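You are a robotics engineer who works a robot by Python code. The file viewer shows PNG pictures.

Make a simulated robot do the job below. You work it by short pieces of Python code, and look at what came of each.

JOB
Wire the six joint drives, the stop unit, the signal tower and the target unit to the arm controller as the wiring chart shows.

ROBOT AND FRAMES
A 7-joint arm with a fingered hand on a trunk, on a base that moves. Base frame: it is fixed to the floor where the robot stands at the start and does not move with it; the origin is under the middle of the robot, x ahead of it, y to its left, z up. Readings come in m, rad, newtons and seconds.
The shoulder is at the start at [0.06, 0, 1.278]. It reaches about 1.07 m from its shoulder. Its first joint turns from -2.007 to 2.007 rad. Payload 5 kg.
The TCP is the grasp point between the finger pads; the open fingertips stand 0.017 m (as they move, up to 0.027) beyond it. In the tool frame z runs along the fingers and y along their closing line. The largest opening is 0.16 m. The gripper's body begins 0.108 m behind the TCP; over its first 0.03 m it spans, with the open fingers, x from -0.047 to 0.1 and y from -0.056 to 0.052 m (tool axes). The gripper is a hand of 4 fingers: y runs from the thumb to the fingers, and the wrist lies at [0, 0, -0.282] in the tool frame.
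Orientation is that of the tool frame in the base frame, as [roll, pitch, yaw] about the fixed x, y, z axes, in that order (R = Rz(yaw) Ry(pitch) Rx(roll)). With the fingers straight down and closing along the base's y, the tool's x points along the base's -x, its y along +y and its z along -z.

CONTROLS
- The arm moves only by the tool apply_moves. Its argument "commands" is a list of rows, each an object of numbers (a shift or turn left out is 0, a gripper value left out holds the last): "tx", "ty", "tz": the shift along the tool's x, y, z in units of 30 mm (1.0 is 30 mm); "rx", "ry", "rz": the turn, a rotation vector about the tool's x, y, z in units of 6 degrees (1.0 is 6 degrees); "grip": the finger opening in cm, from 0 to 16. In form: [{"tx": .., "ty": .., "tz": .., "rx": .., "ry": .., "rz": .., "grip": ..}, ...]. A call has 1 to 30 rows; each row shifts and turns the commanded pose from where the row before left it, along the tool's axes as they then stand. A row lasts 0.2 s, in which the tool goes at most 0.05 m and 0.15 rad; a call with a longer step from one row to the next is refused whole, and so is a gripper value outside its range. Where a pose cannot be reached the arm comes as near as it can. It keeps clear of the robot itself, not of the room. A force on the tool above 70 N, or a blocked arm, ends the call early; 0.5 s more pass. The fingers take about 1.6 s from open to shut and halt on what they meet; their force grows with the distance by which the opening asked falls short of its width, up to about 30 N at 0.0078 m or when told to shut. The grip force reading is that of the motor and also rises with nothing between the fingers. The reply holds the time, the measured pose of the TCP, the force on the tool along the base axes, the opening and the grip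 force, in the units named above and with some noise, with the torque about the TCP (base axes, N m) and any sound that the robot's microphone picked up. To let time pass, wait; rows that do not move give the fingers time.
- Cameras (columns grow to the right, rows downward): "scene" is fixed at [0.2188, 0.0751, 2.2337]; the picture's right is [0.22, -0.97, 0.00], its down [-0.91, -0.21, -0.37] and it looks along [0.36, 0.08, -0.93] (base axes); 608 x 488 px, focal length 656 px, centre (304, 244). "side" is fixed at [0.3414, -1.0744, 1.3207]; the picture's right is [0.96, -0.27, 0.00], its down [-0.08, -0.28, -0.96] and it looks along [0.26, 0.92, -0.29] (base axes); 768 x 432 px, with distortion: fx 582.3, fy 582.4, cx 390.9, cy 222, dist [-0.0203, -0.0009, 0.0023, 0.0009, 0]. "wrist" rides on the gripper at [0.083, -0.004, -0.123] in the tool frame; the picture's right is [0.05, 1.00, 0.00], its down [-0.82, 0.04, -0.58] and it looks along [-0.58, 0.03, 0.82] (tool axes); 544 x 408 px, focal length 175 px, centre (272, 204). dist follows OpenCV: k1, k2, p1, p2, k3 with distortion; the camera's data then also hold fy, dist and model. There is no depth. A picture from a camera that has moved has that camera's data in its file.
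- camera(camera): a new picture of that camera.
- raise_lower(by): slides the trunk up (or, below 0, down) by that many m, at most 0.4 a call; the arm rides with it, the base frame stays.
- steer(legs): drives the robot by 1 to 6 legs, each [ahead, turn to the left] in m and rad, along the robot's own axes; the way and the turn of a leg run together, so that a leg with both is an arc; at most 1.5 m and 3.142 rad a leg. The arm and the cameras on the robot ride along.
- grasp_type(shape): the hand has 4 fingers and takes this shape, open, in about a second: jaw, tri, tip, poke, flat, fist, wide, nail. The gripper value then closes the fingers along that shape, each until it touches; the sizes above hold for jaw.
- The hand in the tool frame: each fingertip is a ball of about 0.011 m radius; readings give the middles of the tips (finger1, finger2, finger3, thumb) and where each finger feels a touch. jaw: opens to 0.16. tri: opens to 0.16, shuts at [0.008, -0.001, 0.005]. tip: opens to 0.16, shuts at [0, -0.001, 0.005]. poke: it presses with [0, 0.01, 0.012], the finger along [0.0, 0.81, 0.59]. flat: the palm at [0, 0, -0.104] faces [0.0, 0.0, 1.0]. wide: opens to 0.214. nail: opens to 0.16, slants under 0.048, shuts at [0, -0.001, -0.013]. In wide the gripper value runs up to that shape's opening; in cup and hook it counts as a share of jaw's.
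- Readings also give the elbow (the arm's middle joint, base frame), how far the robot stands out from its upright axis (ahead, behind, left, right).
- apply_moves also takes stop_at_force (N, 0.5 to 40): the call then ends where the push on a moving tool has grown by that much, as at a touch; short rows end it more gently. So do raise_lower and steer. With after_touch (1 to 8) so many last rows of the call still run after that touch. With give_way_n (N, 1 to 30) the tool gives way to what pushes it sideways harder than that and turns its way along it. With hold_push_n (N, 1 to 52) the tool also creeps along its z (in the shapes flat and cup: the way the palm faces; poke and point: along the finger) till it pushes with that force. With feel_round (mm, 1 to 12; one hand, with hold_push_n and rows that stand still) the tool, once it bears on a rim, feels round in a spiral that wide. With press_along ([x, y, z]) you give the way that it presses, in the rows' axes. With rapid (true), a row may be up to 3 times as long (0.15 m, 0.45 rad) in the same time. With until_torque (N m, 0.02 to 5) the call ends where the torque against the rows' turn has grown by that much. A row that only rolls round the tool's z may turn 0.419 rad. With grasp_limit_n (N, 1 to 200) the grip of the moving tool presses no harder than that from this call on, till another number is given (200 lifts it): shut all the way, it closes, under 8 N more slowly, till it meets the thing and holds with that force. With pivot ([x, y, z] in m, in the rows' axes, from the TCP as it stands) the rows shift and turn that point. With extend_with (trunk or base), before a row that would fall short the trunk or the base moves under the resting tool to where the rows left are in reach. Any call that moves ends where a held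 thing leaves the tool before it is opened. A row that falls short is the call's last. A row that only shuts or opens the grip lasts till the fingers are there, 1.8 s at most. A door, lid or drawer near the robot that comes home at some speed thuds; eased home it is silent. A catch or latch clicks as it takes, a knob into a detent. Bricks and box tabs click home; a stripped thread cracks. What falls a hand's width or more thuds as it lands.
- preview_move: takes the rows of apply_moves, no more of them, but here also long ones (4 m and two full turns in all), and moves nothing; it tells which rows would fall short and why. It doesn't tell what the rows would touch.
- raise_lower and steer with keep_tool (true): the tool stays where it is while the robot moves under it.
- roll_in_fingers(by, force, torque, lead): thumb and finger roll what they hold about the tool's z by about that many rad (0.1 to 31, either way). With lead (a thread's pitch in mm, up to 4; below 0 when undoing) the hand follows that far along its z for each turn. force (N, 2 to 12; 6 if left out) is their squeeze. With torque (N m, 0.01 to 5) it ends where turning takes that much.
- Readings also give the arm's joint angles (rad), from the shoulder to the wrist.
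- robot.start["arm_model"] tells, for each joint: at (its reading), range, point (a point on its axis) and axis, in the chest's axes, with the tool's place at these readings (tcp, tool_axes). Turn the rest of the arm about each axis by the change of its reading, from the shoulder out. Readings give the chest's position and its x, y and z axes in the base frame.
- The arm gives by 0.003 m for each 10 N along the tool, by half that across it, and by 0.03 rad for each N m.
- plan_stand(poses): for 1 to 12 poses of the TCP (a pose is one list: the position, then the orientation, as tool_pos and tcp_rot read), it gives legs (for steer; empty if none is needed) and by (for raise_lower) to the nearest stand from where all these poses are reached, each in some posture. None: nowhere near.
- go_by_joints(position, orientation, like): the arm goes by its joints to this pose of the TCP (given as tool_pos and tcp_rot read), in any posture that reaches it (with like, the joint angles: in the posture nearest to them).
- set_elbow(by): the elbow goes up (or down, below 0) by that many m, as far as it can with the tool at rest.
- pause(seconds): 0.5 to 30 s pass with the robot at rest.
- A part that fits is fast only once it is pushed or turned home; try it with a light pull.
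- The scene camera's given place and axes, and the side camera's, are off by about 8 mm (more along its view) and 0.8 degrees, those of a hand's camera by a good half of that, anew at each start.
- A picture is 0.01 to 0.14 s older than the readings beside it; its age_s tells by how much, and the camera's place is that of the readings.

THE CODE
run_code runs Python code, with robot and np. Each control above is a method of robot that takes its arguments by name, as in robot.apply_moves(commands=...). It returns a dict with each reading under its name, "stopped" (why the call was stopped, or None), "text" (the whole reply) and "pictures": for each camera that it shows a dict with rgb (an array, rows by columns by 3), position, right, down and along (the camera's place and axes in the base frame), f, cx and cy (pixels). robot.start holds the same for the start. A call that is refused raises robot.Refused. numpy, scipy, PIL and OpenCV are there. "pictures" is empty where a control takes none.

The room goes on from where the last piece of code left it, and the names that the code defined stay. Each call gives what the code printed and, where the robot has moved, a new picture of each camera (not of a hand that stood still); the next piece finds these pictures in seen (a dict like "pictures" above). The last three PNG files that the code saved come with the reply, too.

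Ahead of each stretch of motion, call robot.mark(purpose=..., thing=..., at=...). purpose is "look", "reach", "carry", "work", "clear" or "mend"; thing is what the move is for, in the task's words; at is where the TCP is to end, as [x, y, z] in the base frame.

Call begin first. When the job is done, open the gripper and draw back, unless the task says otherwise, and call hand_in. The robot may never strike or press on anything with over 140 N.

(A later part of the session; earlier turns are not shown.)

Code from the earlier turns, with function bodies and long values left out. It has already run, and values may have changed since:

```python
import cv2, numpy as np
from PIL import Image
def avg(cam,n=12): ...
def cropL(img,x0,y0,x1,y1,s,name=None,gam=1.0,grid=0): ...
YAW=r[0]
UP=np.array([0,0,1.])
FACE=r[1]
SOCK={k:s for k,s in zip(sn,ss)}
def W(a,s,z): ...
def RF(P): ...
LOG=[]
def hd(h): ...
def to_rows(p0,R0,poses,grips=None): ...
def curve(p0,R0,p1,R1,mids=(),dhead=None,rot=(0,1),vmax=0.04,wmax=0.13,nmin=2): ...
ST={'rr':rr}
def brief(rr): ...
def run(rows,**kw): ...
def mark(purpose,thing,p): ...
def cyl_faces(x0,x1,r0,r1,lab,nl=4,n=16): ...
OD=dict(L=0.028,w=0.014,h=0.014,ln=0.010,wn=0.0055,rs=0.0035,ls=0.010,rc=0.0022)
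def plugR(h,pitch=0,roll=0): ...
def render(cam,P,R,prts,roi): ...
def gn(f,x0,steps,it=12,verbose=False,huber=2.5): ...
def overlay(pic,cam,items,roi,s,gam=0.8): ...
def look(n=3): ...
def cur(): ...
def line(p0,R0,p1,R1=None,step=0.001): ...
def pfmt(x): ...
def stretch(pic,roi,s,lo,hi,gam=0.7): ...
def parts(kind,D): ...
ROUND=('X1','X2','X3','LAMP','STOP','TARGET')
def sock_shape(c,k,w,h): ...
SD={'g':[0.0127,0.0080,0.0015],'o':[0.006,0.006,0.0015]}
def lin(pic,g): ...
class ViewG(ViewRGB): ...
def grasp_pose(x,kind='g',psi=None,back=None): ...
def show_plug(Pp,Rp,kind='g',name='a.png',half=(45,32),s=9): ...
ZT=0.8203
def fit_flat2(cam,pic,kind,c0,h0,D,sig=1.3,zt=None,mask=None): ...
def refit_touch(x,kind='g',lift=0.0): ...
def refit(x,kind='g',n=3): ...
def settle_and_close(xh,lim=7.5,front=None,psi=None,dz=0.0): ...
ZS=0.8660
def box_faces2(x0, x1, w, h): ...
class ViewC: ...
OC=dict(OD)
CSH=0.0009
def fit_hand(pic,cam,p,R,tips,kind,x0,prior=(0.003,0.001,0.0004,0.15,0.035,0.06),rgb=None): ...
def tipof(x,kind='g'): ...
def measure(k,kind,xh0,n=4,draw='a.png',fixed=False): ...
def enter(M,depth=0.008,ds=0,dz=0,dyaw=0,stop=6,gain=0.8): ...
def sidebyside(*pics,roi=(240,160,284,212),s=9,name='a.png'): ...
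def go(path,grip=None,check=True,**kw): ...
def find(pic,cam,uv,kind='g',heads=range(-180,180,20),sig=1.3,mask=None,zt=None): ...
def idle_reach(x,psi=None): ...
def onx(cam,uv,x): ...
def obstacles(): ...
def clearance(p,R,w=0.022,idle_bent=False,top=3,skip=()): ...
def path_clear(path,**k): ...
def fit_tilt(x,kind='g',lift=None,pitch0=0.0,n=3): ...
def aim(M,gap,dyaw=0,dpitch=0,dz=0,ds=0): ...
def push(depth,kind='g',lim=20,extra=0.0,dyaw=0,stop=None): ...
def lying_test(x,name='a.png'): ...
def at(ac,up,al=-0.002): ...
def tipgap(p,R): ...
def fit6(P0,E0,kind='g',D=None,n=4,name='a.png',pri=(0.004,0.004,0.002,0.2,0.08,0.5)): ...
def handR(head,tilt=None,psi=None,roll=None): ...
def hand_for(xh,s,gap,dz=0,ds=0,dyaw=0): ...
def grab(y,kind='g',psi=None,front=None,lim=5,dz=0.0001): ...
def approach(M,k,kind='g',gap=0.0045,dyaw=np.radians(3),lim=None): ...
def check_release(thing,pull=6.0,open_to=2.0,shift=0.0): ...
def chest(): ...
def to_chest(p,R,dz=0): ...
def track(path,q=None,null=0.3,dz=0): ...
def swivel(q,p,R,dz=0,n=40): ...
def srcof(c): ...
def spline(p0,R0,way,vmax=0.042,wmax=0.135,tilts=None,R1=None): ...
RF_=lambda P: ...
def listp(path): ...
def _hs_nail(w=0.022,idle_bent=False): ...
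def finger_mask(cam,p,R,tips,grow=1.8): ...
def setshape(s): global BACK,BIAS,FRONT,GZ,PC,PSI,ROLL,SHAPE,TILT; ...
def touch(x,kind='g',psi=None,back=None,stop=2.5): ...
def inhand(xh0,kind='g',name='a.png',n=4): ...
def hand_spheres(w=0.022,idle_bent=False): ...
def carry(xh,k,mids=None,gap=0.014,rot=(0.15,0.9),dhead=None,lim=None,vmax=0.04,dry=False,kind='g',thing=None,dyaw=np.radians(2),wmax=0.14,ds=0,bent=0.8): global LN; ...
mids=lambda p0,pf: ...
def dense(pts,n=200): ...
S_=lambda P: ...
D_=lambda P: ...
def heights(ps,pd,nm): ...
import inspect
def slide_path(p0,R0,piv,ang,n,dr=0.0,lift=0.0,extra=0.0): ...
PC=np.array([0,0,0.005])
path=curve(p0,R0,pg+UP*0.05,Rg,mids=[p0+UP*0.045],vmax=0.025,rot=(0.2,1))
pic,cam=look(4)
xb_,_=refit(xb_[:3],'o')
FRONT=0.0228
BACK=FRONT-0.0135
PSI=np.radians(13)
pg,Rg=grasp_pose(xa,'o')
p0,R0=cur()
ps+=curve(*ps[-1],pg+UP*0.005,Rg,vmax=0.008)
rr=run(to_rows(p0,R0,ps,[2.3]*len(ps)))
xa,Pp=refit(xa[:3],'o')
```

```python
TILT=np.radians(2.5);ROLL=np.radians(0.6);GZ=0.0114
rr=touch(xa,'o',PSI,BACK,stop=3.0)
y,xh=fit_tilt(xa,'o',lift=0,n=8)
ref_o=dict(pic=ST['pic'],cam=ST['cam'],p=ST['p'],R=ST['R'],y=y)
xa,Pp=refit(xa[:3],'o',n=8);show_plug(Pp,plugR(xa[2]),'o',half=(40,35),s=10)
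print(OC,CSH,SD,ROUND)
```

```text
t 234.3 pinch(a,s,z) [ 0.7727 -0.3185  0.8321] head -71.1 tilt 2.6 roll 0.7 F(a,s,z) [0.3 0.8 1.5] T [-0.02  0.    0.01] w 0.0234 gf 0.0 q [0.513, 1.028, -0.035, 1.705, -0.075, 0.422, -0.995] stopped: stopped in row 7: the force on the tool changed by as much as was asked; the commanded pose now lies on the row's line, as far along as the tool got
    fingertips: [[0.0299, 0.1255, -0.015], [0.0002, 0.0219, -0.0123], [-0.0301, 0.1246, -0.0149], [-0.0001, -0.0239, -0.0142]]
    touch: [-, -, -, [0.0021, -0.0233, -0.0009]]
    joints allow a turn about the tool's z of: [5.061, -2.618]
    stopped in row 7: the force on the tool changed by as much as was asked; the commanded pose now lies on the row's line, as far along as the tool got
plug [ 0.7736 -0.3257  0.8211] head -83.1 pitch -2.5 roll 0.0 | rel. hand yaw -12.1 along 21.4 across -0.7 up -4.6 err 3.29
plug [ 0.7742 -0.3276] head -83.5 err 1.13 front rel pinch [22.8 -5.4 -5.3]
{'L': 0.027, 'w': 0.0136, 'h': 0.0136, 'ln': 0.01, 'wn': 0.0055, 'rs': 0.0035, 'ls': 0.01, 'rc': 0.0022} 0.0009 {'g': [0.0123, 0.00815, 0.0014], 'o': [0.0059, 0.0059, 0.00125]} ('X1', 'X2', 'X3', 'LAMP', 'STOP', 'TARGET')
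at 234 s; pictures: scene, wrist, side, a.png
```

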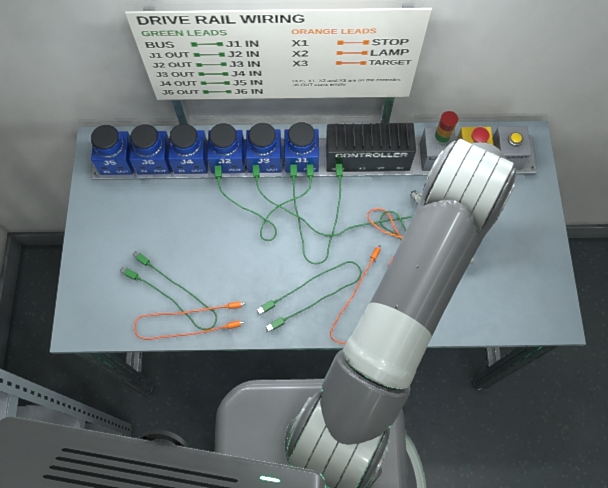

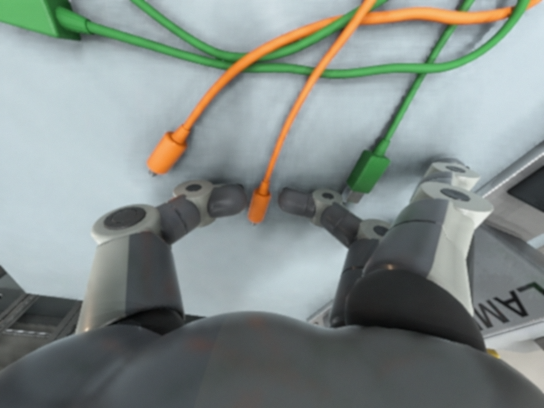

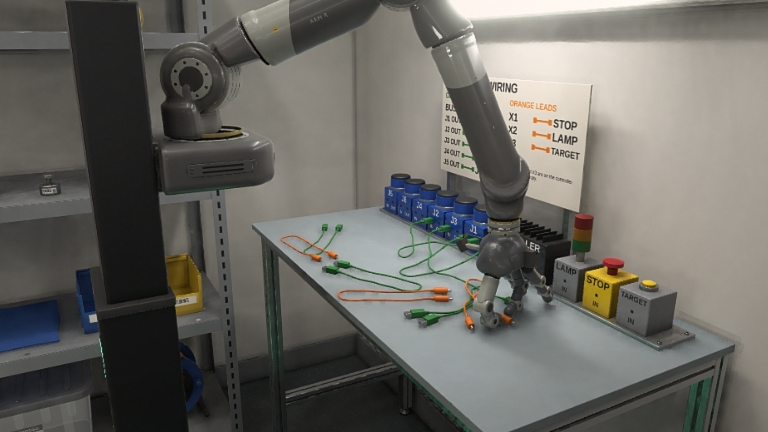

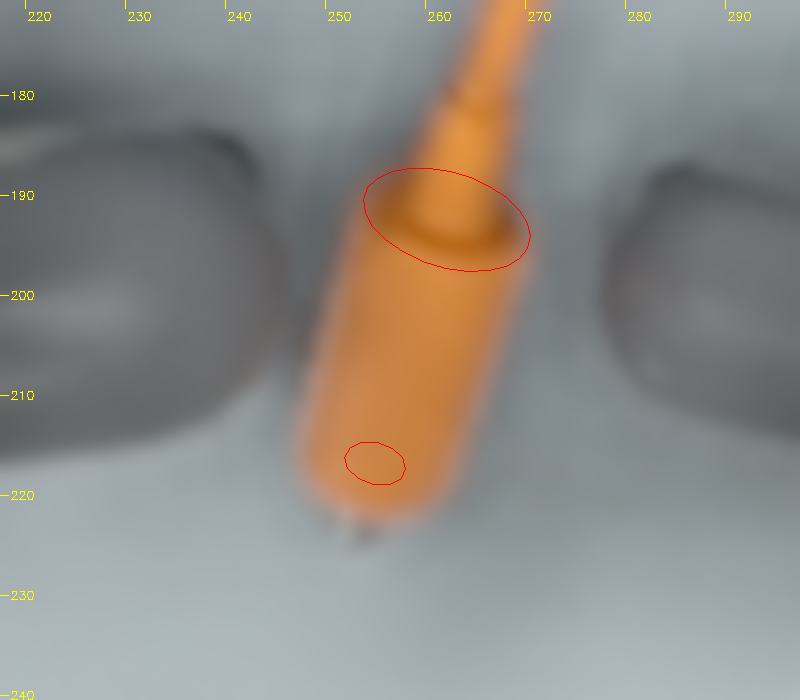

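```python
pic,cam=look(16);ref_o=dict(pic=pic,cam=cam,p=ST['p'],R=ST['R'],tips=ST['rr']['fingertips'])
mk=finger_mask(cam,ST['p'],ST['R'],ST['rr']['fingertips'],1.5)
def calib_o(x0,pic,cam,mk):
    def mk_(y):
        D=dict(OC);D.update(L=y[3],w=y[4],h=y[4],rs=y[5]);R=plugR(y[2]);return np.r_[y[:2],ZT+0.0068]+R[:,0]*0.0135,R,D
    y=np.r_[x0[:3],0.027,0.0136,0.0035,1.42]
    for k in range(3):
        P,R,D=mk_(y);v=ViewC(cam,pic,'o',P,R,D,sig=1.42,pad=3,mask=mk)
        def f(y): P,R,D=mk_(y);return v.res(P,R,parts('o',D),sig=y[6])
        y,sd,e=gn(f,y,[3e-4,3e-4,0.015,4e-4,3e-4,3e-4,0.08],huber=1.5)
    f(y);print(RF(np.r_[y[:2],ZT])[:2],np.degrees(y[2]-YAW).round(1),(y[3:6]*1000).round(2),y[6].round(2),'err',round(e,2),(sd[3:6]*1000).round(2))
    A=np.zeros(v.m.shape);B=A.copy();A[v.m]=v.y;B[v.m]=v.fit;sc=250/A.max()
    return y,cv2.resize(np.clip(np.hstack([A*sc,B*sc,128+(A-B)*sc*3]),0,255).astype(np.uint8),None,fx=8,fy=8,interpolation=cv2.INTER_NEAREST)
y1,im1=calib_o(xa,pic,cam,mk);y2,im2=calib_o(xb_,pic,cam,mk)
Image.fromarray(im1).save('a.png');Image.fromarray(im2).save('b.png')
cropL(pic['f32'],135,115,290,235,7,'c.png',gam=0.8,grid=10)
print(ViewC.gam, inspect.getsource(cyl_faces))
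```

```text
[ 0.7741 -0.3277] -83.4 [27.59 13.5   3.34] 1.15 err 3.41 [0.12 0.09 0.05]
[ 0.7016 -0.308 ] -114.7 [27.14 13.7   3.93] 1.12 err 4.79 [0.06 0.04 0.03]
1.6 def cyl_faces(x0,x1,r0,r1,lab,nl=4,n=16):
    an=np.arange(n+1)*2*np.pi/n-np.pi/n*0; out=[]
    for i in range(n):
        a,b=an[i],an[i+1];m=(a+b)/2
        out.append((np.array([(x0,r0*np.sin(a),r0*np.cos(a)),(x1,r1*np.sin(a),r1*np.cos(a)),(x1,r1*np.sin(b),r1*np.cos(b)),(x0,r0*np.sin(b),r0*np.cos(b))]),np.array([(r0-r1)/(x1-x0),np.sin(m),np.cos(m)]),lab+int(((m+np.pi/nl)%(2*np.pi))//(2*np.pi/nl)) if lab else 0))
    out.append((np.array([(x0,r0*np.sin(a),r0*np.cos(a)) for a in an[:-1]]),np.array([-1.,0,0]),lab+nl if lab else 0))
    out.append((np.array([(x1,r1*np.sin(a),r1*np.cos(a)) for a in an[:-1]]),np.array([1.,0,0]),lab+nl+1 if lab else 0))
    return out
at 234 s; pictures: a.png, b.png, c.png
```

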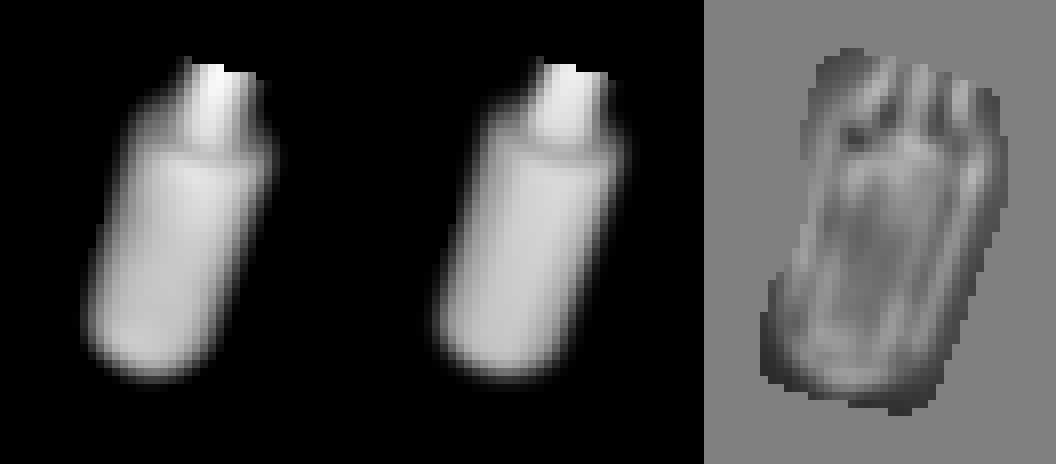

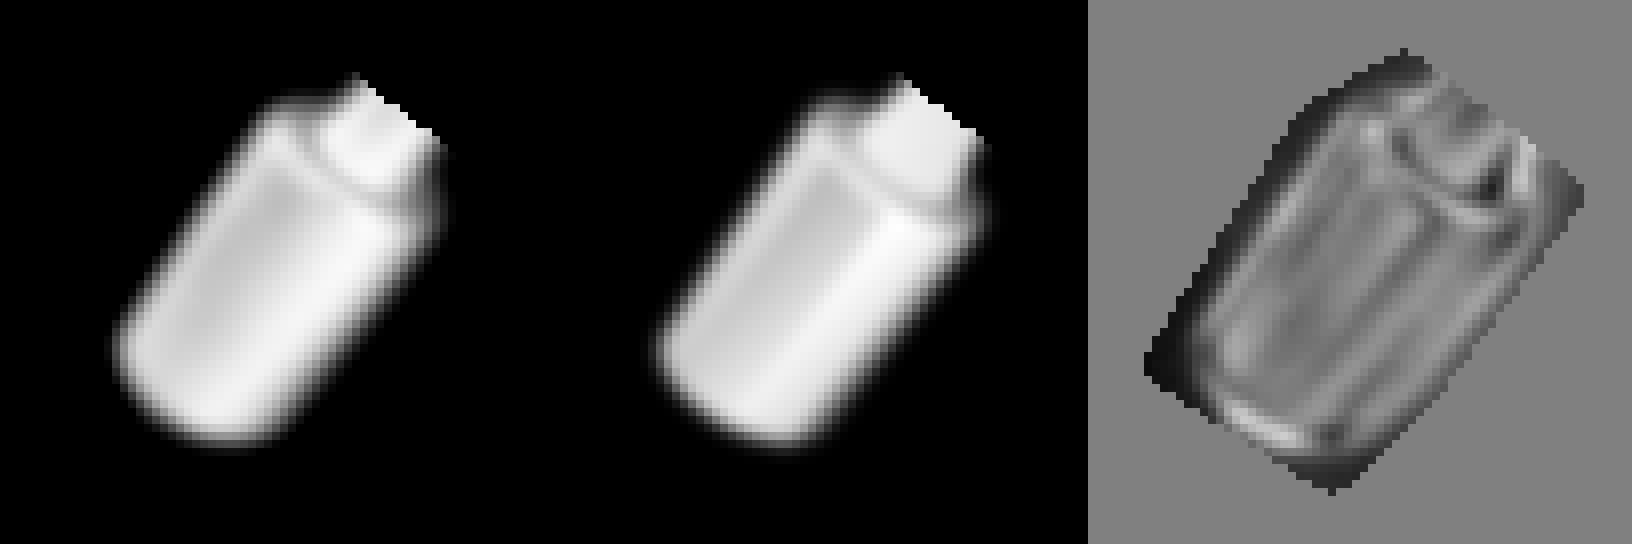

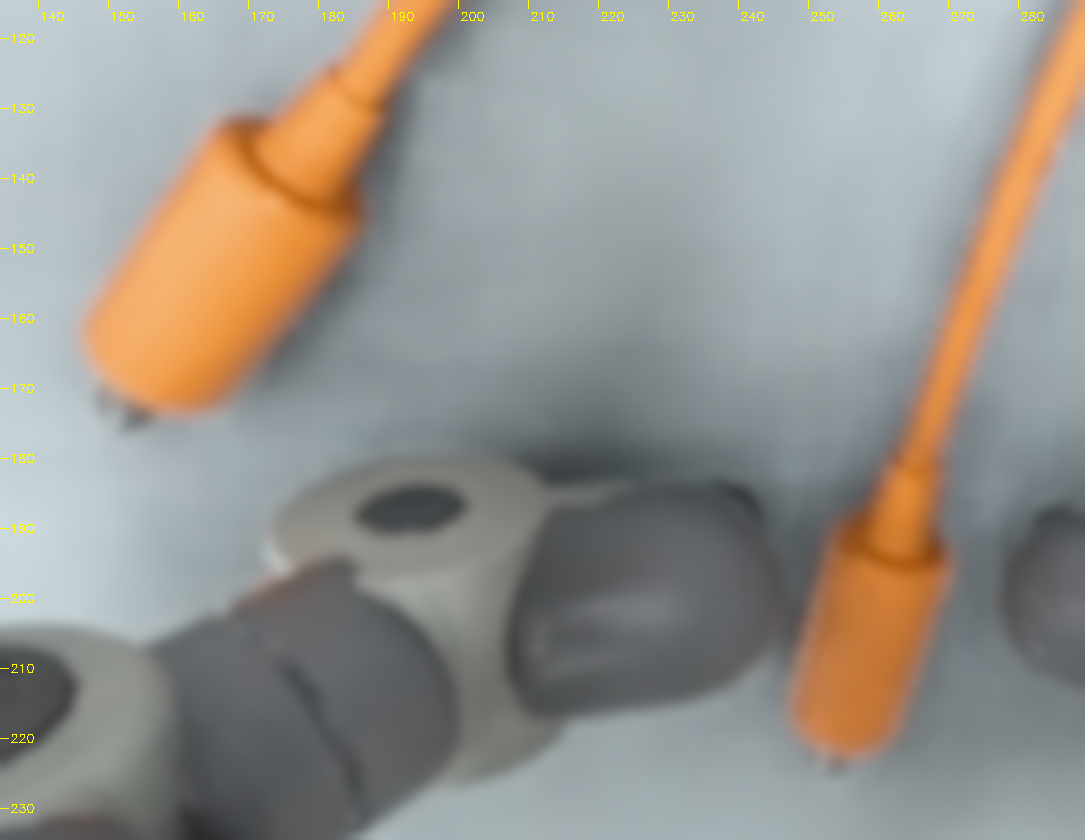

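```python
def _res(s,P,R,prts,cam=None,sig=None):
    lab=render(cam or s.cam,P,R,prts,s.roi);x0,y0,x1,y1=s.roi;cols=[];reg=[];main=[]
    if s.kind=='o' and sig is None: sig=SIGO
    for l in np.flatnonzero(np.bincount(lab.ravel()))[1:]:
        if (s.kind=='g' and 7<=l<=12) or (s.kind=='o' and 12<=l<=14): continue
        c=cv2.GaussianBlur(cv2.resize((lab==l).astype(np.float32),(x1-x0,y1-y0),interpolation=cv2.INTER_AREA),(0,0),sig or s.sig)[s.m]
        main.append(len(cols));cols.append(c);reg.append(0.002)
        if c.sum()>25:
            u=s.U-(c*s.U).sum()/c.sum();v=s.V-(c*s.V).sum()/c.sum();cols+=[c*u,c*v];reg+=[0.1,0.15]
            if l==1 and s.kind=='g': cols+=[c*np.tanh(u*4),c*u*u];reg+=[0.15,0.25]
            if s.kind=='o' and l<=8: cols+=[c*(u*u-0.5)];reg+=[0.2]
    if s.kind=='o':
        bg=1-np.sum([cols[i] for i in main],0);cols+=[bg,bg*s.U,bg*s.V];reg+=[0.01,0.1,0.2]
    A=np.column_stack(cols);Aw=A*s.wt[:,None];Hh=Aw.T@Aw+np.diag(np.square(reg))
    n=len(main);Hh[np.ix_(main,main)]+=0.02*(np.eye(n)-1/n)*(1 if s.kind=='g' else 0.3)
    co=np.linalg.solve(Hh,Aw.T@(s.y*s.wt));s.fit=A@co
    return (s.fit-s.y)*s.wt
ViewC.res=_res;SIGO=1.3
y1,im1=calib_o(xa,pic,cam,mk);y2,im2=calib_o(xb_,pic,cam,mk)
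Image.fromarray(im1).save('a.png');Image.fromarray(im2).save('b.png')
```

```text
[ 0.7741 -0.3277] -83.3 [27.71 13.85  3.23] 1.55 err 0.61 [0.14 0.11 0.06]
[ 0.7016 -0.3082] -114.7 [27.74 13.96  4.01] 1.54 err 0.84 [0.07 0.04 0.03]
at 234 s; pictures: a.png, b.png
```

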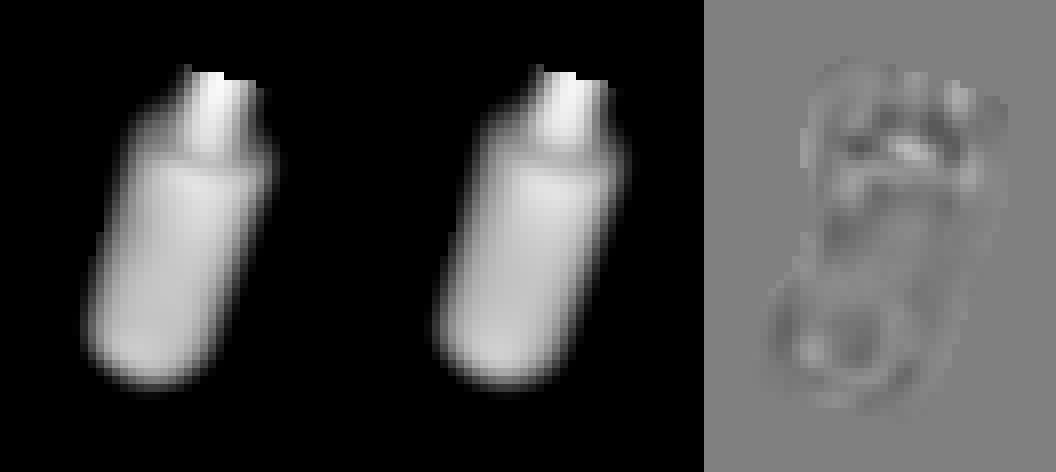

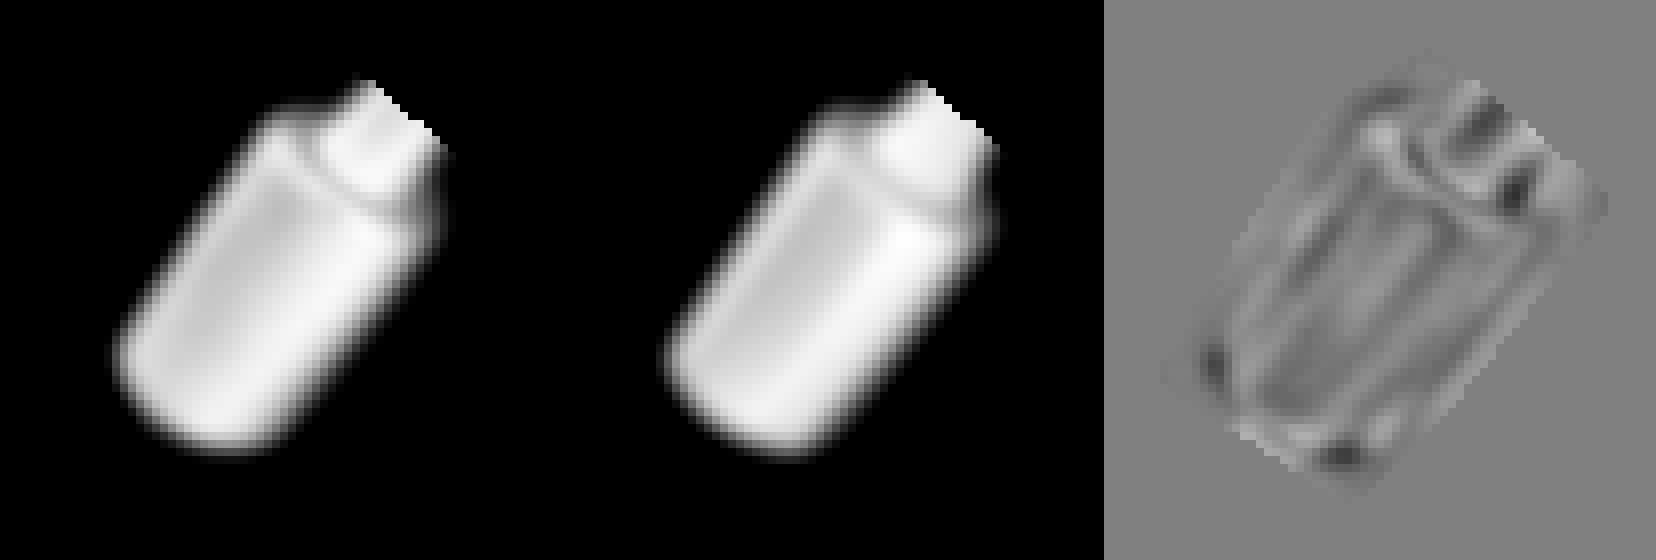

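```python
OC=dict(OC);OC.update(L=0.0277,w=0.0139,h=0.0139,rs=0.0033);OD=dict(OD);OD.update(L=0.0277,w=0.0139,h=0.0139);SIGO=1.54
def setkind(k):
    global CSH
    CSH=0.0009 if k=='g' else 0.0
setkind('o')
for i in range(3): y,xh=fit_tilt(xa,'o',lift=None,n=5,pitch0=0.0)
y,xh=fit_tilt(xa,'o',lift=0,n=5,pitch0=0.06)
y,xh=fit_tilt(xa,'o',lift=0,n=5,pitch0=0.0)
xh0=np.r_[plugR(-np.radians(12))@np.array([0.0228,0,-0.0045]),-np.radians(12),0,0]
mids_=lambda p0,pf:[p0+UP*0.10,W(0.86,-0.30,0.96),W(0.885,-0.44,0.90)]
path=carry(xh0,'TARGET',mids=mids_,dry=True,kind='o',dyaw=0,rot=(0.1,0.9));listp(path)
pe,Re=hand_for(xh0,SOCK['TARGET'],-0.010);print(clearance(pe,Re,w=0.011,idle_bent=True,top=4))
```

```text
plug [ 0.774  -0.327   0.8203] head -83.3 pitch -0.6 roll 0.0 | rel. hand yaw -12.2 along 23.2 across -0.6 up -5.2 err 0.62
plug [ 0.774  -0.3271  0.8203] head -83.2 pitch -0.6 roll 0.0 | rel. hand yaw -12.2 along 23.2 across -0.6 up -5.2 err 0.64
plug [ 0.774  -0.327   0.8203] head -83.2 pitch -0.5 roll 0.0 | rel. hand yaw -12.2 along 23.2 across -0.6 up -5.2 err 0.61
plug [ 0.7737 -0.3262  0.8211] head -83.0 pitch -1.9 roll 0.0 | rel. hand yaw -12.0 along 22.3 across -0.7 up -4.4 err 0.63
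plug [ 0.7738 -0.3262  0.8211] head -83.0 pitch -1.8 roll 0.0 | rel. hand yaw -12.0 along 22.3 across -0.7 up -4.4 err 0.64
14 rows; clearance (18.1, 'idle_front', 'LAMP')
every row is in reach
fingertips at the last pose, as now bent (base frame): [[0.905, -0.152, 0.87], [0.976, -0.232, 0.868], [0.959, -0.126, 0.873], [0.995, -0.274, 0.87]]
[[  0.774  -0.318   0.848 -71.048]
 [  0.78   -0.317   0.875 -69.128]
 [  0.789  -0.318   0.895 -61.399]
 [  0.8    -0.321   0.912 -53.67 ]
 [  0.813  -0.328   0.923 -45.942]
 [  0.826  -0.337   0.93  -38.213]
 [  0.84   -0.35    0.933 -30.485]
 [  0.852  -0.366   0.931 -22.756]
 [  0.864  -0.385   0.926 -15.027]
 [  0.874  -0.406   0.918  -7.299]
 [  0.883  -0.427   0.907   0.43 ]
 [  0.89   -0.447   0.895   8.159]
 [  0.896  -0.465   0.881  12.   ]
 [  0.9    -0.476   0.87   12.   ]]
[(-3.2, 'idle_front', 'STOP'), (2.4, 'thumbk1', 'TARGET'), (17.7, 'idle_front', 'plate'), (28.8, 'idle_front', 'LAMP')]
at 234 s; pictures: scene, wrist, side
```

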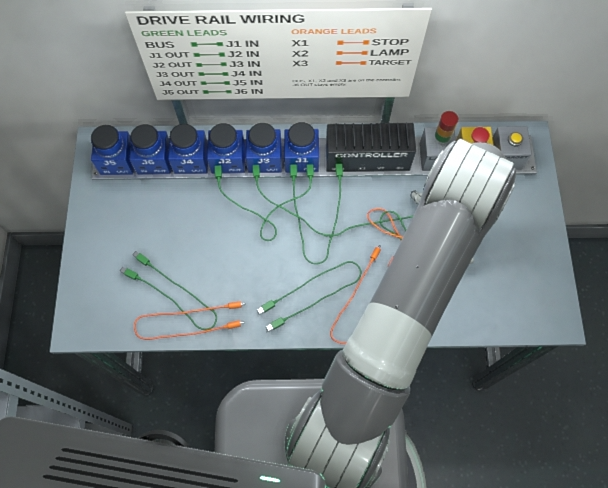

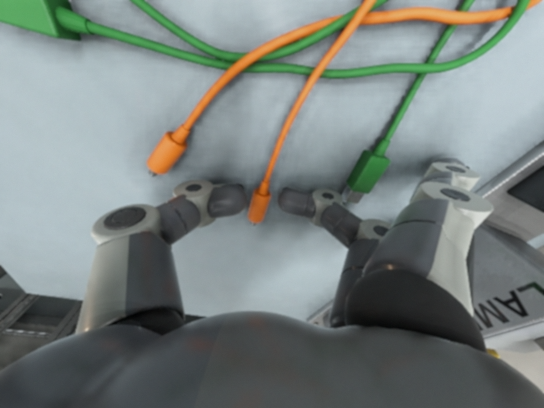

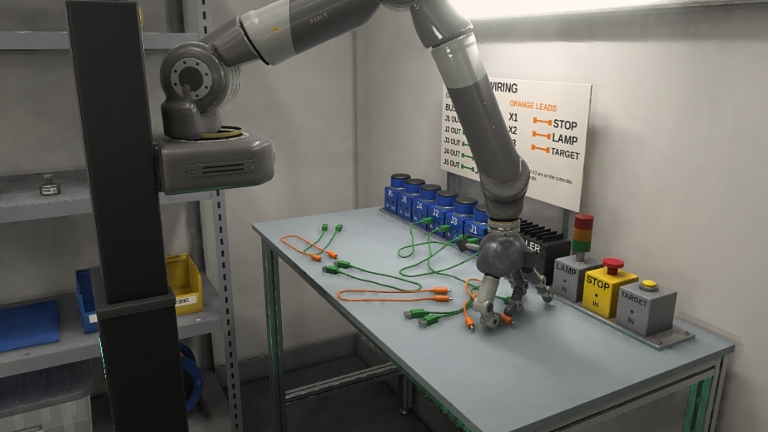

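```python
_obs0=obstacles
def obstacles():
    B=[b for b in _obs0() if b[0] not in('STOP','TARGET')]
    return B+[('STOP',FACE,FACE+.085,-.4245,-.355,ZT,.908),('STOPBUTTON',FACE+.016,FACE+.07,-.415,-.365,.9,.945),('TARGET',FACE,FACE+.085,-.51,-.441,ZT,.908),('TARGETBUTTON',FACE+.02,FACE+.065,-.496,-.455,.9,.925)]
print(clearance(pe,Re,w=0.011,idle_bent=True,top=4))
p0,R0=cur();d=hd(y[2])*0.0006-R0[:,1]*0.0004
mark('reach','orange lead to TARGET',p0+d)
rr=run(to_rows(p0,R0,[(p0+d,R0)])+[dict(grip=0.0)],grasp_limit_n=5)
p0,R0=cur()
mark('carry','orange lead to TARGET',path[-1][0])
rr=run(to_rows(p0,R0,[(p0+UP*z,R0) for z in(0.003,0.009,0.017,0.025)]))
xh0=np.r_[plugR(-np.radians(11))@np.array([0.0226,0,-0.0048]),-np.radians(11),0,0]
xh=inhand(xh0,'o')
```

```text
[(-0.3, 'idle_front', 'STOP'), (2.4, 'thumbk1', 'TARGET'), (11.8, 'idle_front', 'STOPBUTTON'), (17.7, 'idle_front', 'plate')]
t 235.2 pinch(a,s,z) [ 0.7725 -0.3185  0.8322] head -71.1 tilt 2.6 roll 0.7 F(a,s,z) [ 0.8 -0.2  2.1] T [-0.01  0.02 -0.01] w 0.0113 gf 2.7 q [0.513, 1.028, -0.035, 1.705, -0.075, 0.422, -0.995] stopped: None
    fingertips: [[0.0299, 0.1255, -0.015], [0.0003, 0.0144, -0.0102], [-0.0301, 0.1246, -0.0149], [-0.0002, -0.0194, -0.0139]]
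    touch: [-, [0.0029, 0.0066, -0.0076], -, [-0.0015, -0.0143, -0.0057]]
    joints allow a turn about the tool's z of: [5.061, -2.618]
t 236.5 pinch(a,s,z) [ 0.7739 -0.3175  0.856 ] head -71.1 tilt 2.6 roll 0.8 F(a,s,z) [ 0.   0.  -0.7] T [-0.03 -0.   -0.01] w 0.0088 gf 5.5 q [0.513, 0.974, -0.035, 1.731, -0.086, 0.454, -1.004] stopped: None
    fingertips: [[0.0297, 0.1025, 0.0008], [0.0004, 0.0145, -0.0119], [-0.0303, 0.1058, 0.0], [-0.0002, -0.0194, -0.0139]]
    touch: [-, [0.0014, 0.0055, -0.0091], -, [-0.0025, -0.0081, -0.0111]]
    joints allow a turn about the tool's z of: [5.061, -2.618]
in hand fwd 22.7 left -4.8 up -5.0 mm, yaw -9.2 pitch -0.9 roll 0.0 tip [32.5 -6.4 -5.2] err 0.76
at 236 s; pictures: scene, wrist, side, a.png
```

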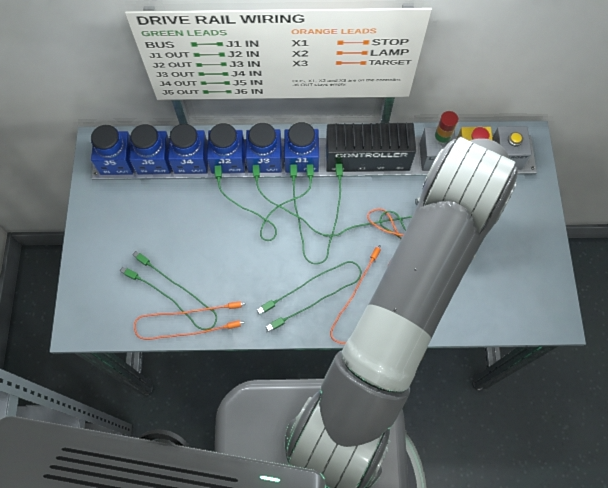

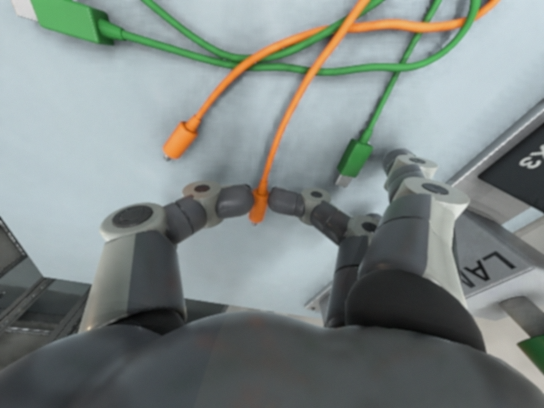

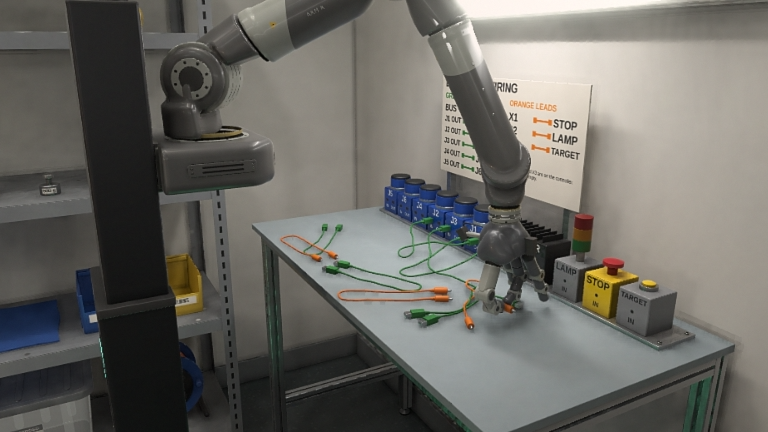

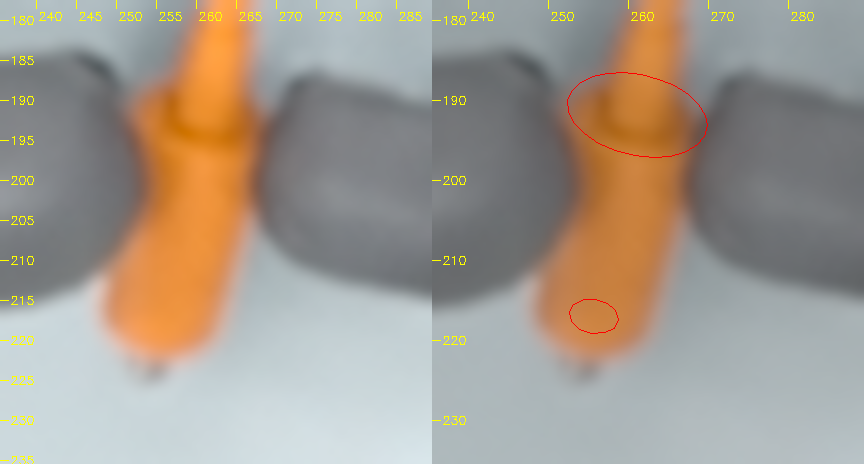

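```python
mids_=lambda p0,pf:[p0+UP*0.08,W(0.865,-0.30,0.965),W(0.885,-0.45,0.90)]
M=carry(xh,'TARGET',mids=mids_,kind='o',dyaw=np.radians(1.5),rot=(0.05,0.9),gap=0.012)
```

```text
13 rows; clearance (17.2, 'idle_front', 'LAMP')
t 239.5 pinch(a,s,z) [ 0.9002 -0.4754  0.8696] head 10.5 tilt 3.4 roll 0.1 F(a,s,z) [ 0.2 -0.1  0.3] T [-0.04  0.02  0.01] w 0.0085 gf 4.8 q [0.775, 1.391, 0.302, 0.768, -0.613, 1.147, -2.621] stopped: None
    fingertips: [[0.0299, 0.1, 0.0019], [0.0004, 0.0145, -0.0119], [-0.03, 0.1001, 0.0024], [0.0002, -0.0184, -0.0138]]
    touch: [-, [0.0011, 0.0049, -0.0082], -, [-0.0011, -0.0085, -0.0106]]
    joints allow a turn about the tool's z of: [6.109, -0.349]
hand fwd 22.1 left -4.6 up -5.5 mm, yaw -8.9 pitch -2.8 roll 0.0 tip [32.  -6.2 -6. ] 0.84
sock d [0.77 1.09] +- [0.04 0.04] 0.51 | socket - tip (a,s,z) mm [14.72  1.04  2.76] plug yaw 1.5 pitch -1.9 roll 0.4 idle gap 24.6 thumb gap 31.9
at 240 s; pictures: scene, wrist, side, a.png
```

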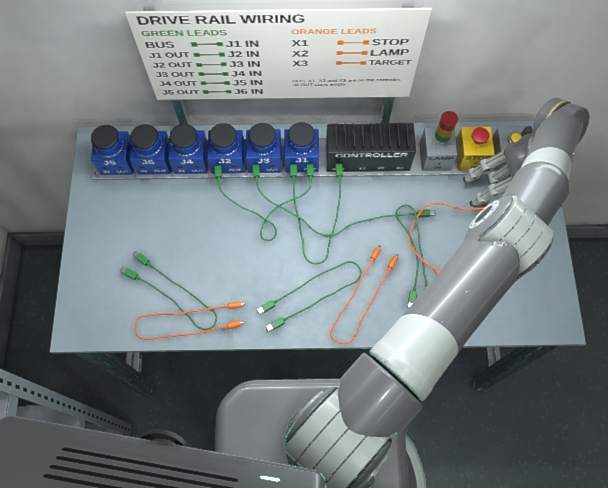

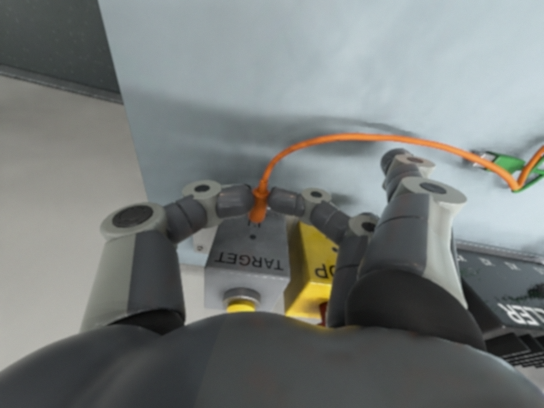

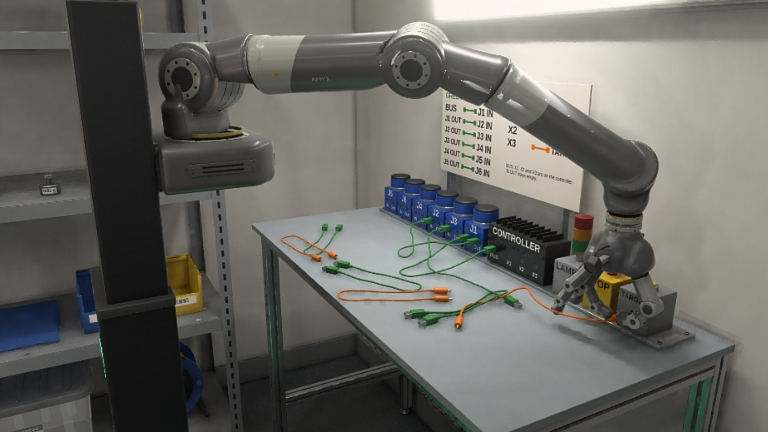

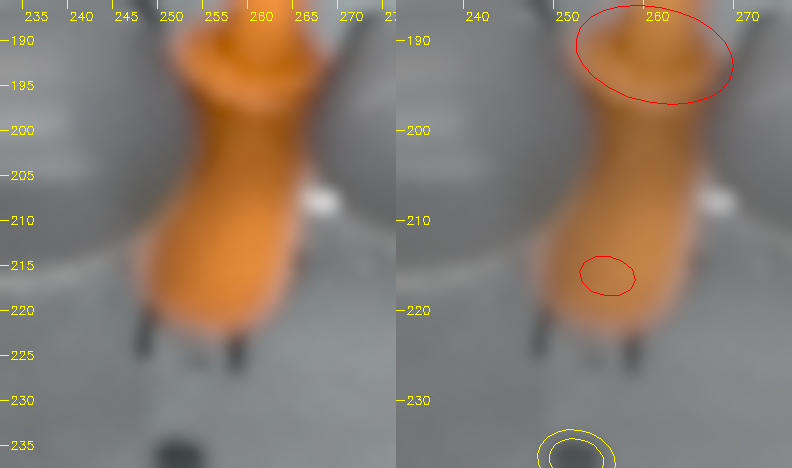

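```python
M2=approach(M,'TARGET','o',gap=0.005,dyaw=np.radians(1.5))
pD=avg('side',6);cropL(pD['f32'],590,290,680,350,10,'b.png',gam=0.8,grid=10)
```

```text
clearance when home [(-1.6, 'idle_front', 'STOP'), (3.1, 'thumbk1', 'TARGET'), (13.8, 'idle_front', 'STOPBUTTON')]
t 240.6 pinch(a,s,z) [ 0.9098 -0.4749  0.8714] head 10.4 tilt 4.9 roll -0.5 F(a,s,z) [ 0.1 -0.  -0.6] T [-0.02  0.05  0.01] w 0.0084 gf 5.6 q [0.771, 1.389, 0.311, 0.768, -0.604, 1.117, -2.606] stopped: None
    fingertips: [[0.0299, 0.1, 0.0019], [-0.0008, 0.0127, -0.0115], [-0.03, 0.1001, 0.0024], [0.0002, -0.0184, -0.0138]]
    touch: [-, [0.0006, 0.0052, -0.0088], -, [-0.0008, -0.0082, -0.0099]]
    joints allow a turn about the tool's z of: [6.109, -0.524]
hand fwd 22.1 left -4.6 up -5.6 mm, yaw -8.7 pitch -2.9 roll 0.0 tip [32.  -6.1 -6.1] 0.64
sock d [-0.01 -0.28] +- [0.08 0.16] 0.63 | socket - tip (a,s,z) mm [ 5.03  0.43 -1.35] plug yaw 1.5 pitch -0.4 roll -0.1 idle gap 14.6 thumb gap 22.4
at 241 s; pictures: scene, wrist, side, a.png, b.png
```

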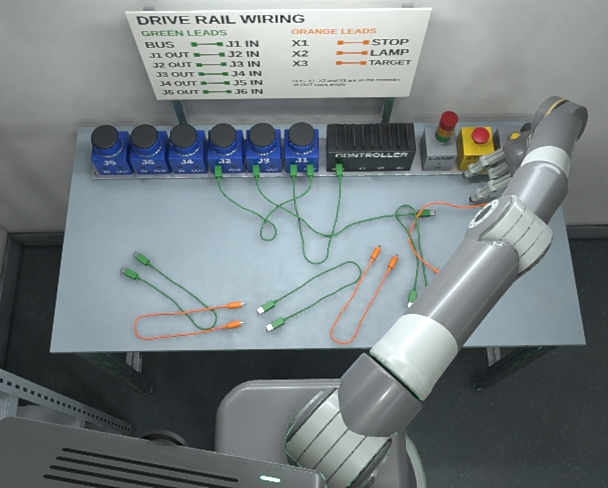

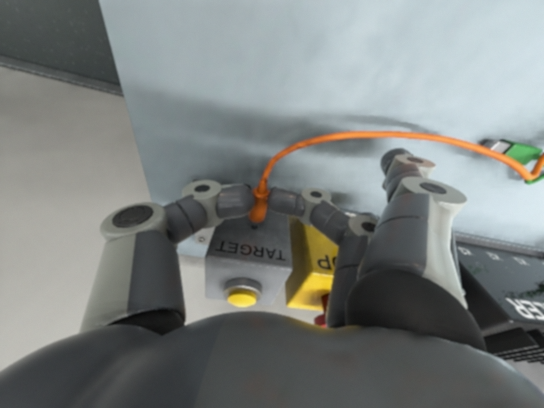

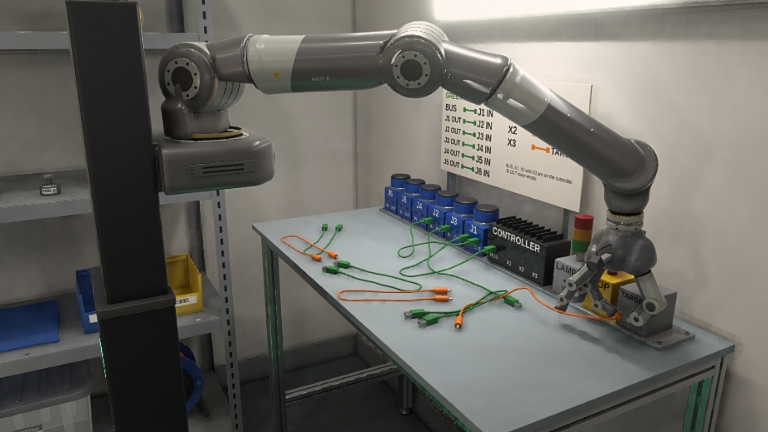

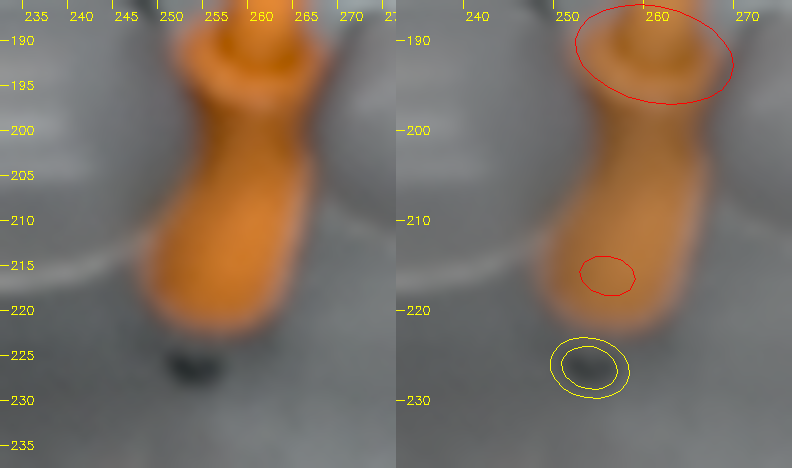

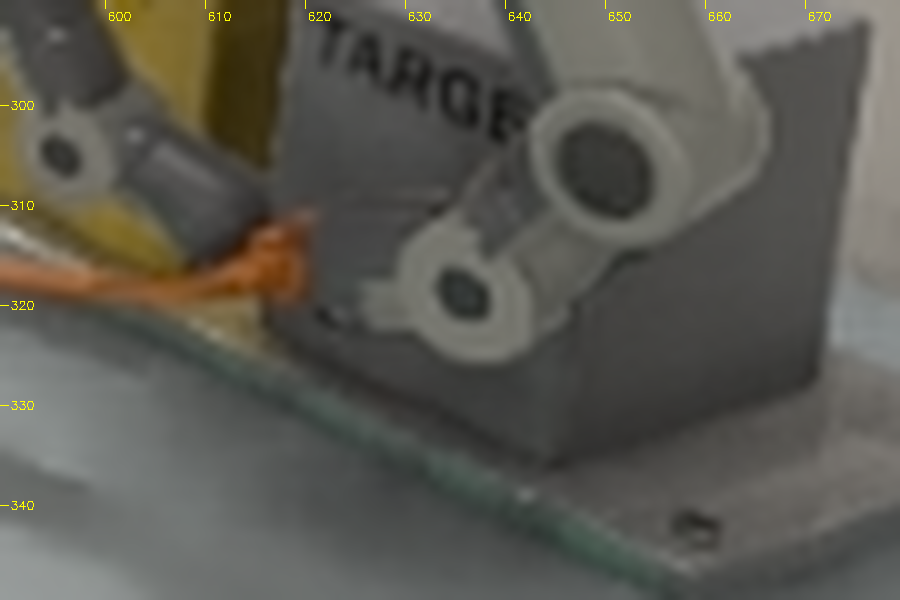

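```python
rr=enter(M2,depth=0.006,gain=0.6,stop=4)
xh2=inhand(M2['x'],'o')
```

```text
t 243.0 pinch(a,s,z) [ 0.9207 -0.4746  0.8712] head 10.4 tilt 4.9 roll -0.5 F(a,s,z) [-2.2 -1.5 -1. ] T [ 0.03 -0.04 -0.05] w 0.0076 gf 4.5 q [0.749, 1.426, 0.307, 0.689, -0.609, 1.162, -2.625] stopped: None
    fingertips: [[0.0299, 0.1, 0.0019], [-0.0008, 0.0127, -0.0115], [-0.03, 0.1001, 0.0024], [0.0002, -0.0184, -0.0138]]
    touch: [-, [0.0036, 0.0053, -0.0061], -, [-0.0044, -0.0088, -0.0058]]
    joints allow a turn about the tool's z of: [6.109, -0.349]
depth about 5.2 mm
in hand fwd 17.9 left -3.8 up -7.4 mm, yaw -7.0 pitch -7.5 roll 0.0 tip [27.7 -5.  -8.8] err 1.12
at 243 s; pictures: scene, wrist, side, a.png
```

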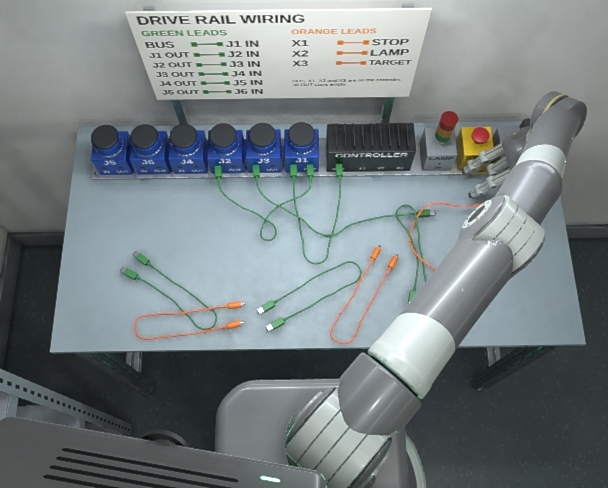

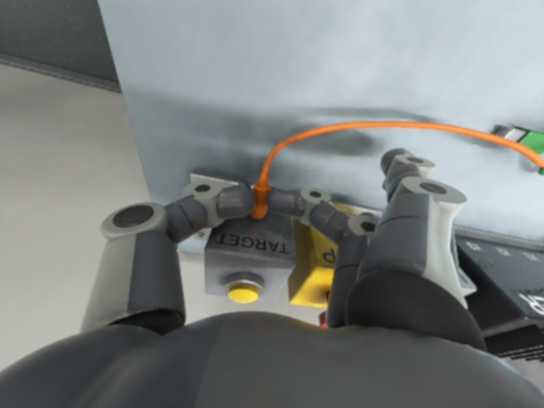

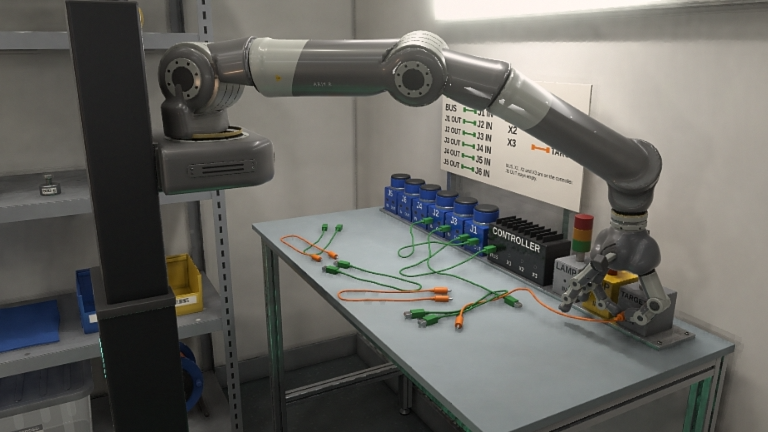

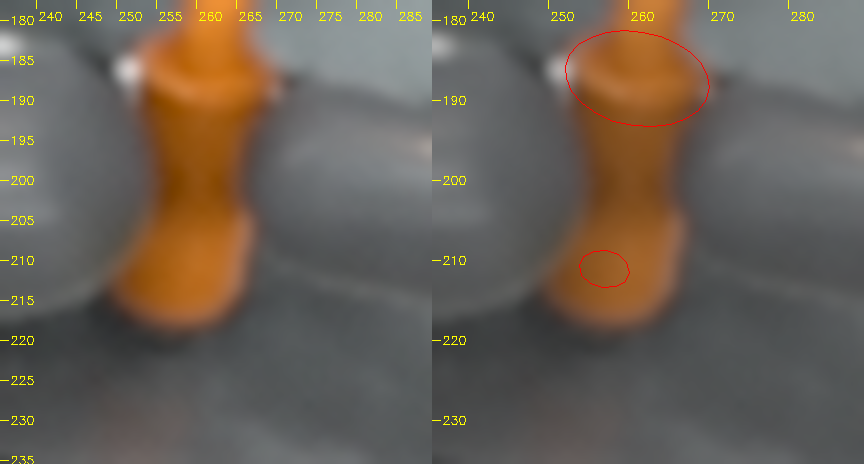

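```python
pic,cam=look(10);p,R=ST['p'],ST['R'];tips=ST['rr']['fingertips']
for x0 in ([0.0165,-0.0035,-0.0056,np.radians(-7),np.radians(-2),0],[0.017,-0.0035,-0.0075,np.radians(-7),np.radians(0),0]):
    x,sd,e,(Pp,Rp),v=fit_hand(pic,cam,p,R,tips,'o',np.array(x0),prior=(0.003,0.001,0.001,0.15,0.06,0.06));print(pfmt(x),e,'tip',RF_(Pp+Rp[:,0]*0.01))
so=W(FACE,SOCK['TARGET']+0.0004,ZS+0.0004)
roi=np.array([235,170,285,232]);b=overlay(pic,cam,[(Pp,Rp,parts('o',OD)[2:])],roi,10,gam=0.5)
for ww in(0.0059,0.0084): cv2.polylines(b,[np.round((cam.proj(sock_shape(so,'TARGET',ww,ww))-roi[:2]+0.5)*10).astype(np.int32)],True,(255,255,0),1)
Image.fromarray(np.hstack([stretch(pic,roi,10,15,130),b])).save('a.png')
pD2=avg('side',10);Image.fromarray(np.vstack([cropL(pD['f32'],595,298,650,332,14,gam=0.7,grid=10),cropL(pD2['f32'],595,298,650,332,14,gam=0.7,grid=10)])).save('b.png')
print(robot.camera(camera='wrist')['text'])
```

```text
fwd 18.3 left -3.7 up -7.0 mm, yaw -7.1 pitch 1.2 roll -0.0 0.9828591862318329 tip [ 0.9483 -0.4753  0.8658]
fwd 18.7 left -3.8 up -7.4 mm, yaw -7.1 pitch 1.5 roll 0.0 0.9433670050146471 tip [ 0.9488 -0.4752  0.8655]
taken
at 243 s; pictures: a.png, b.png
```

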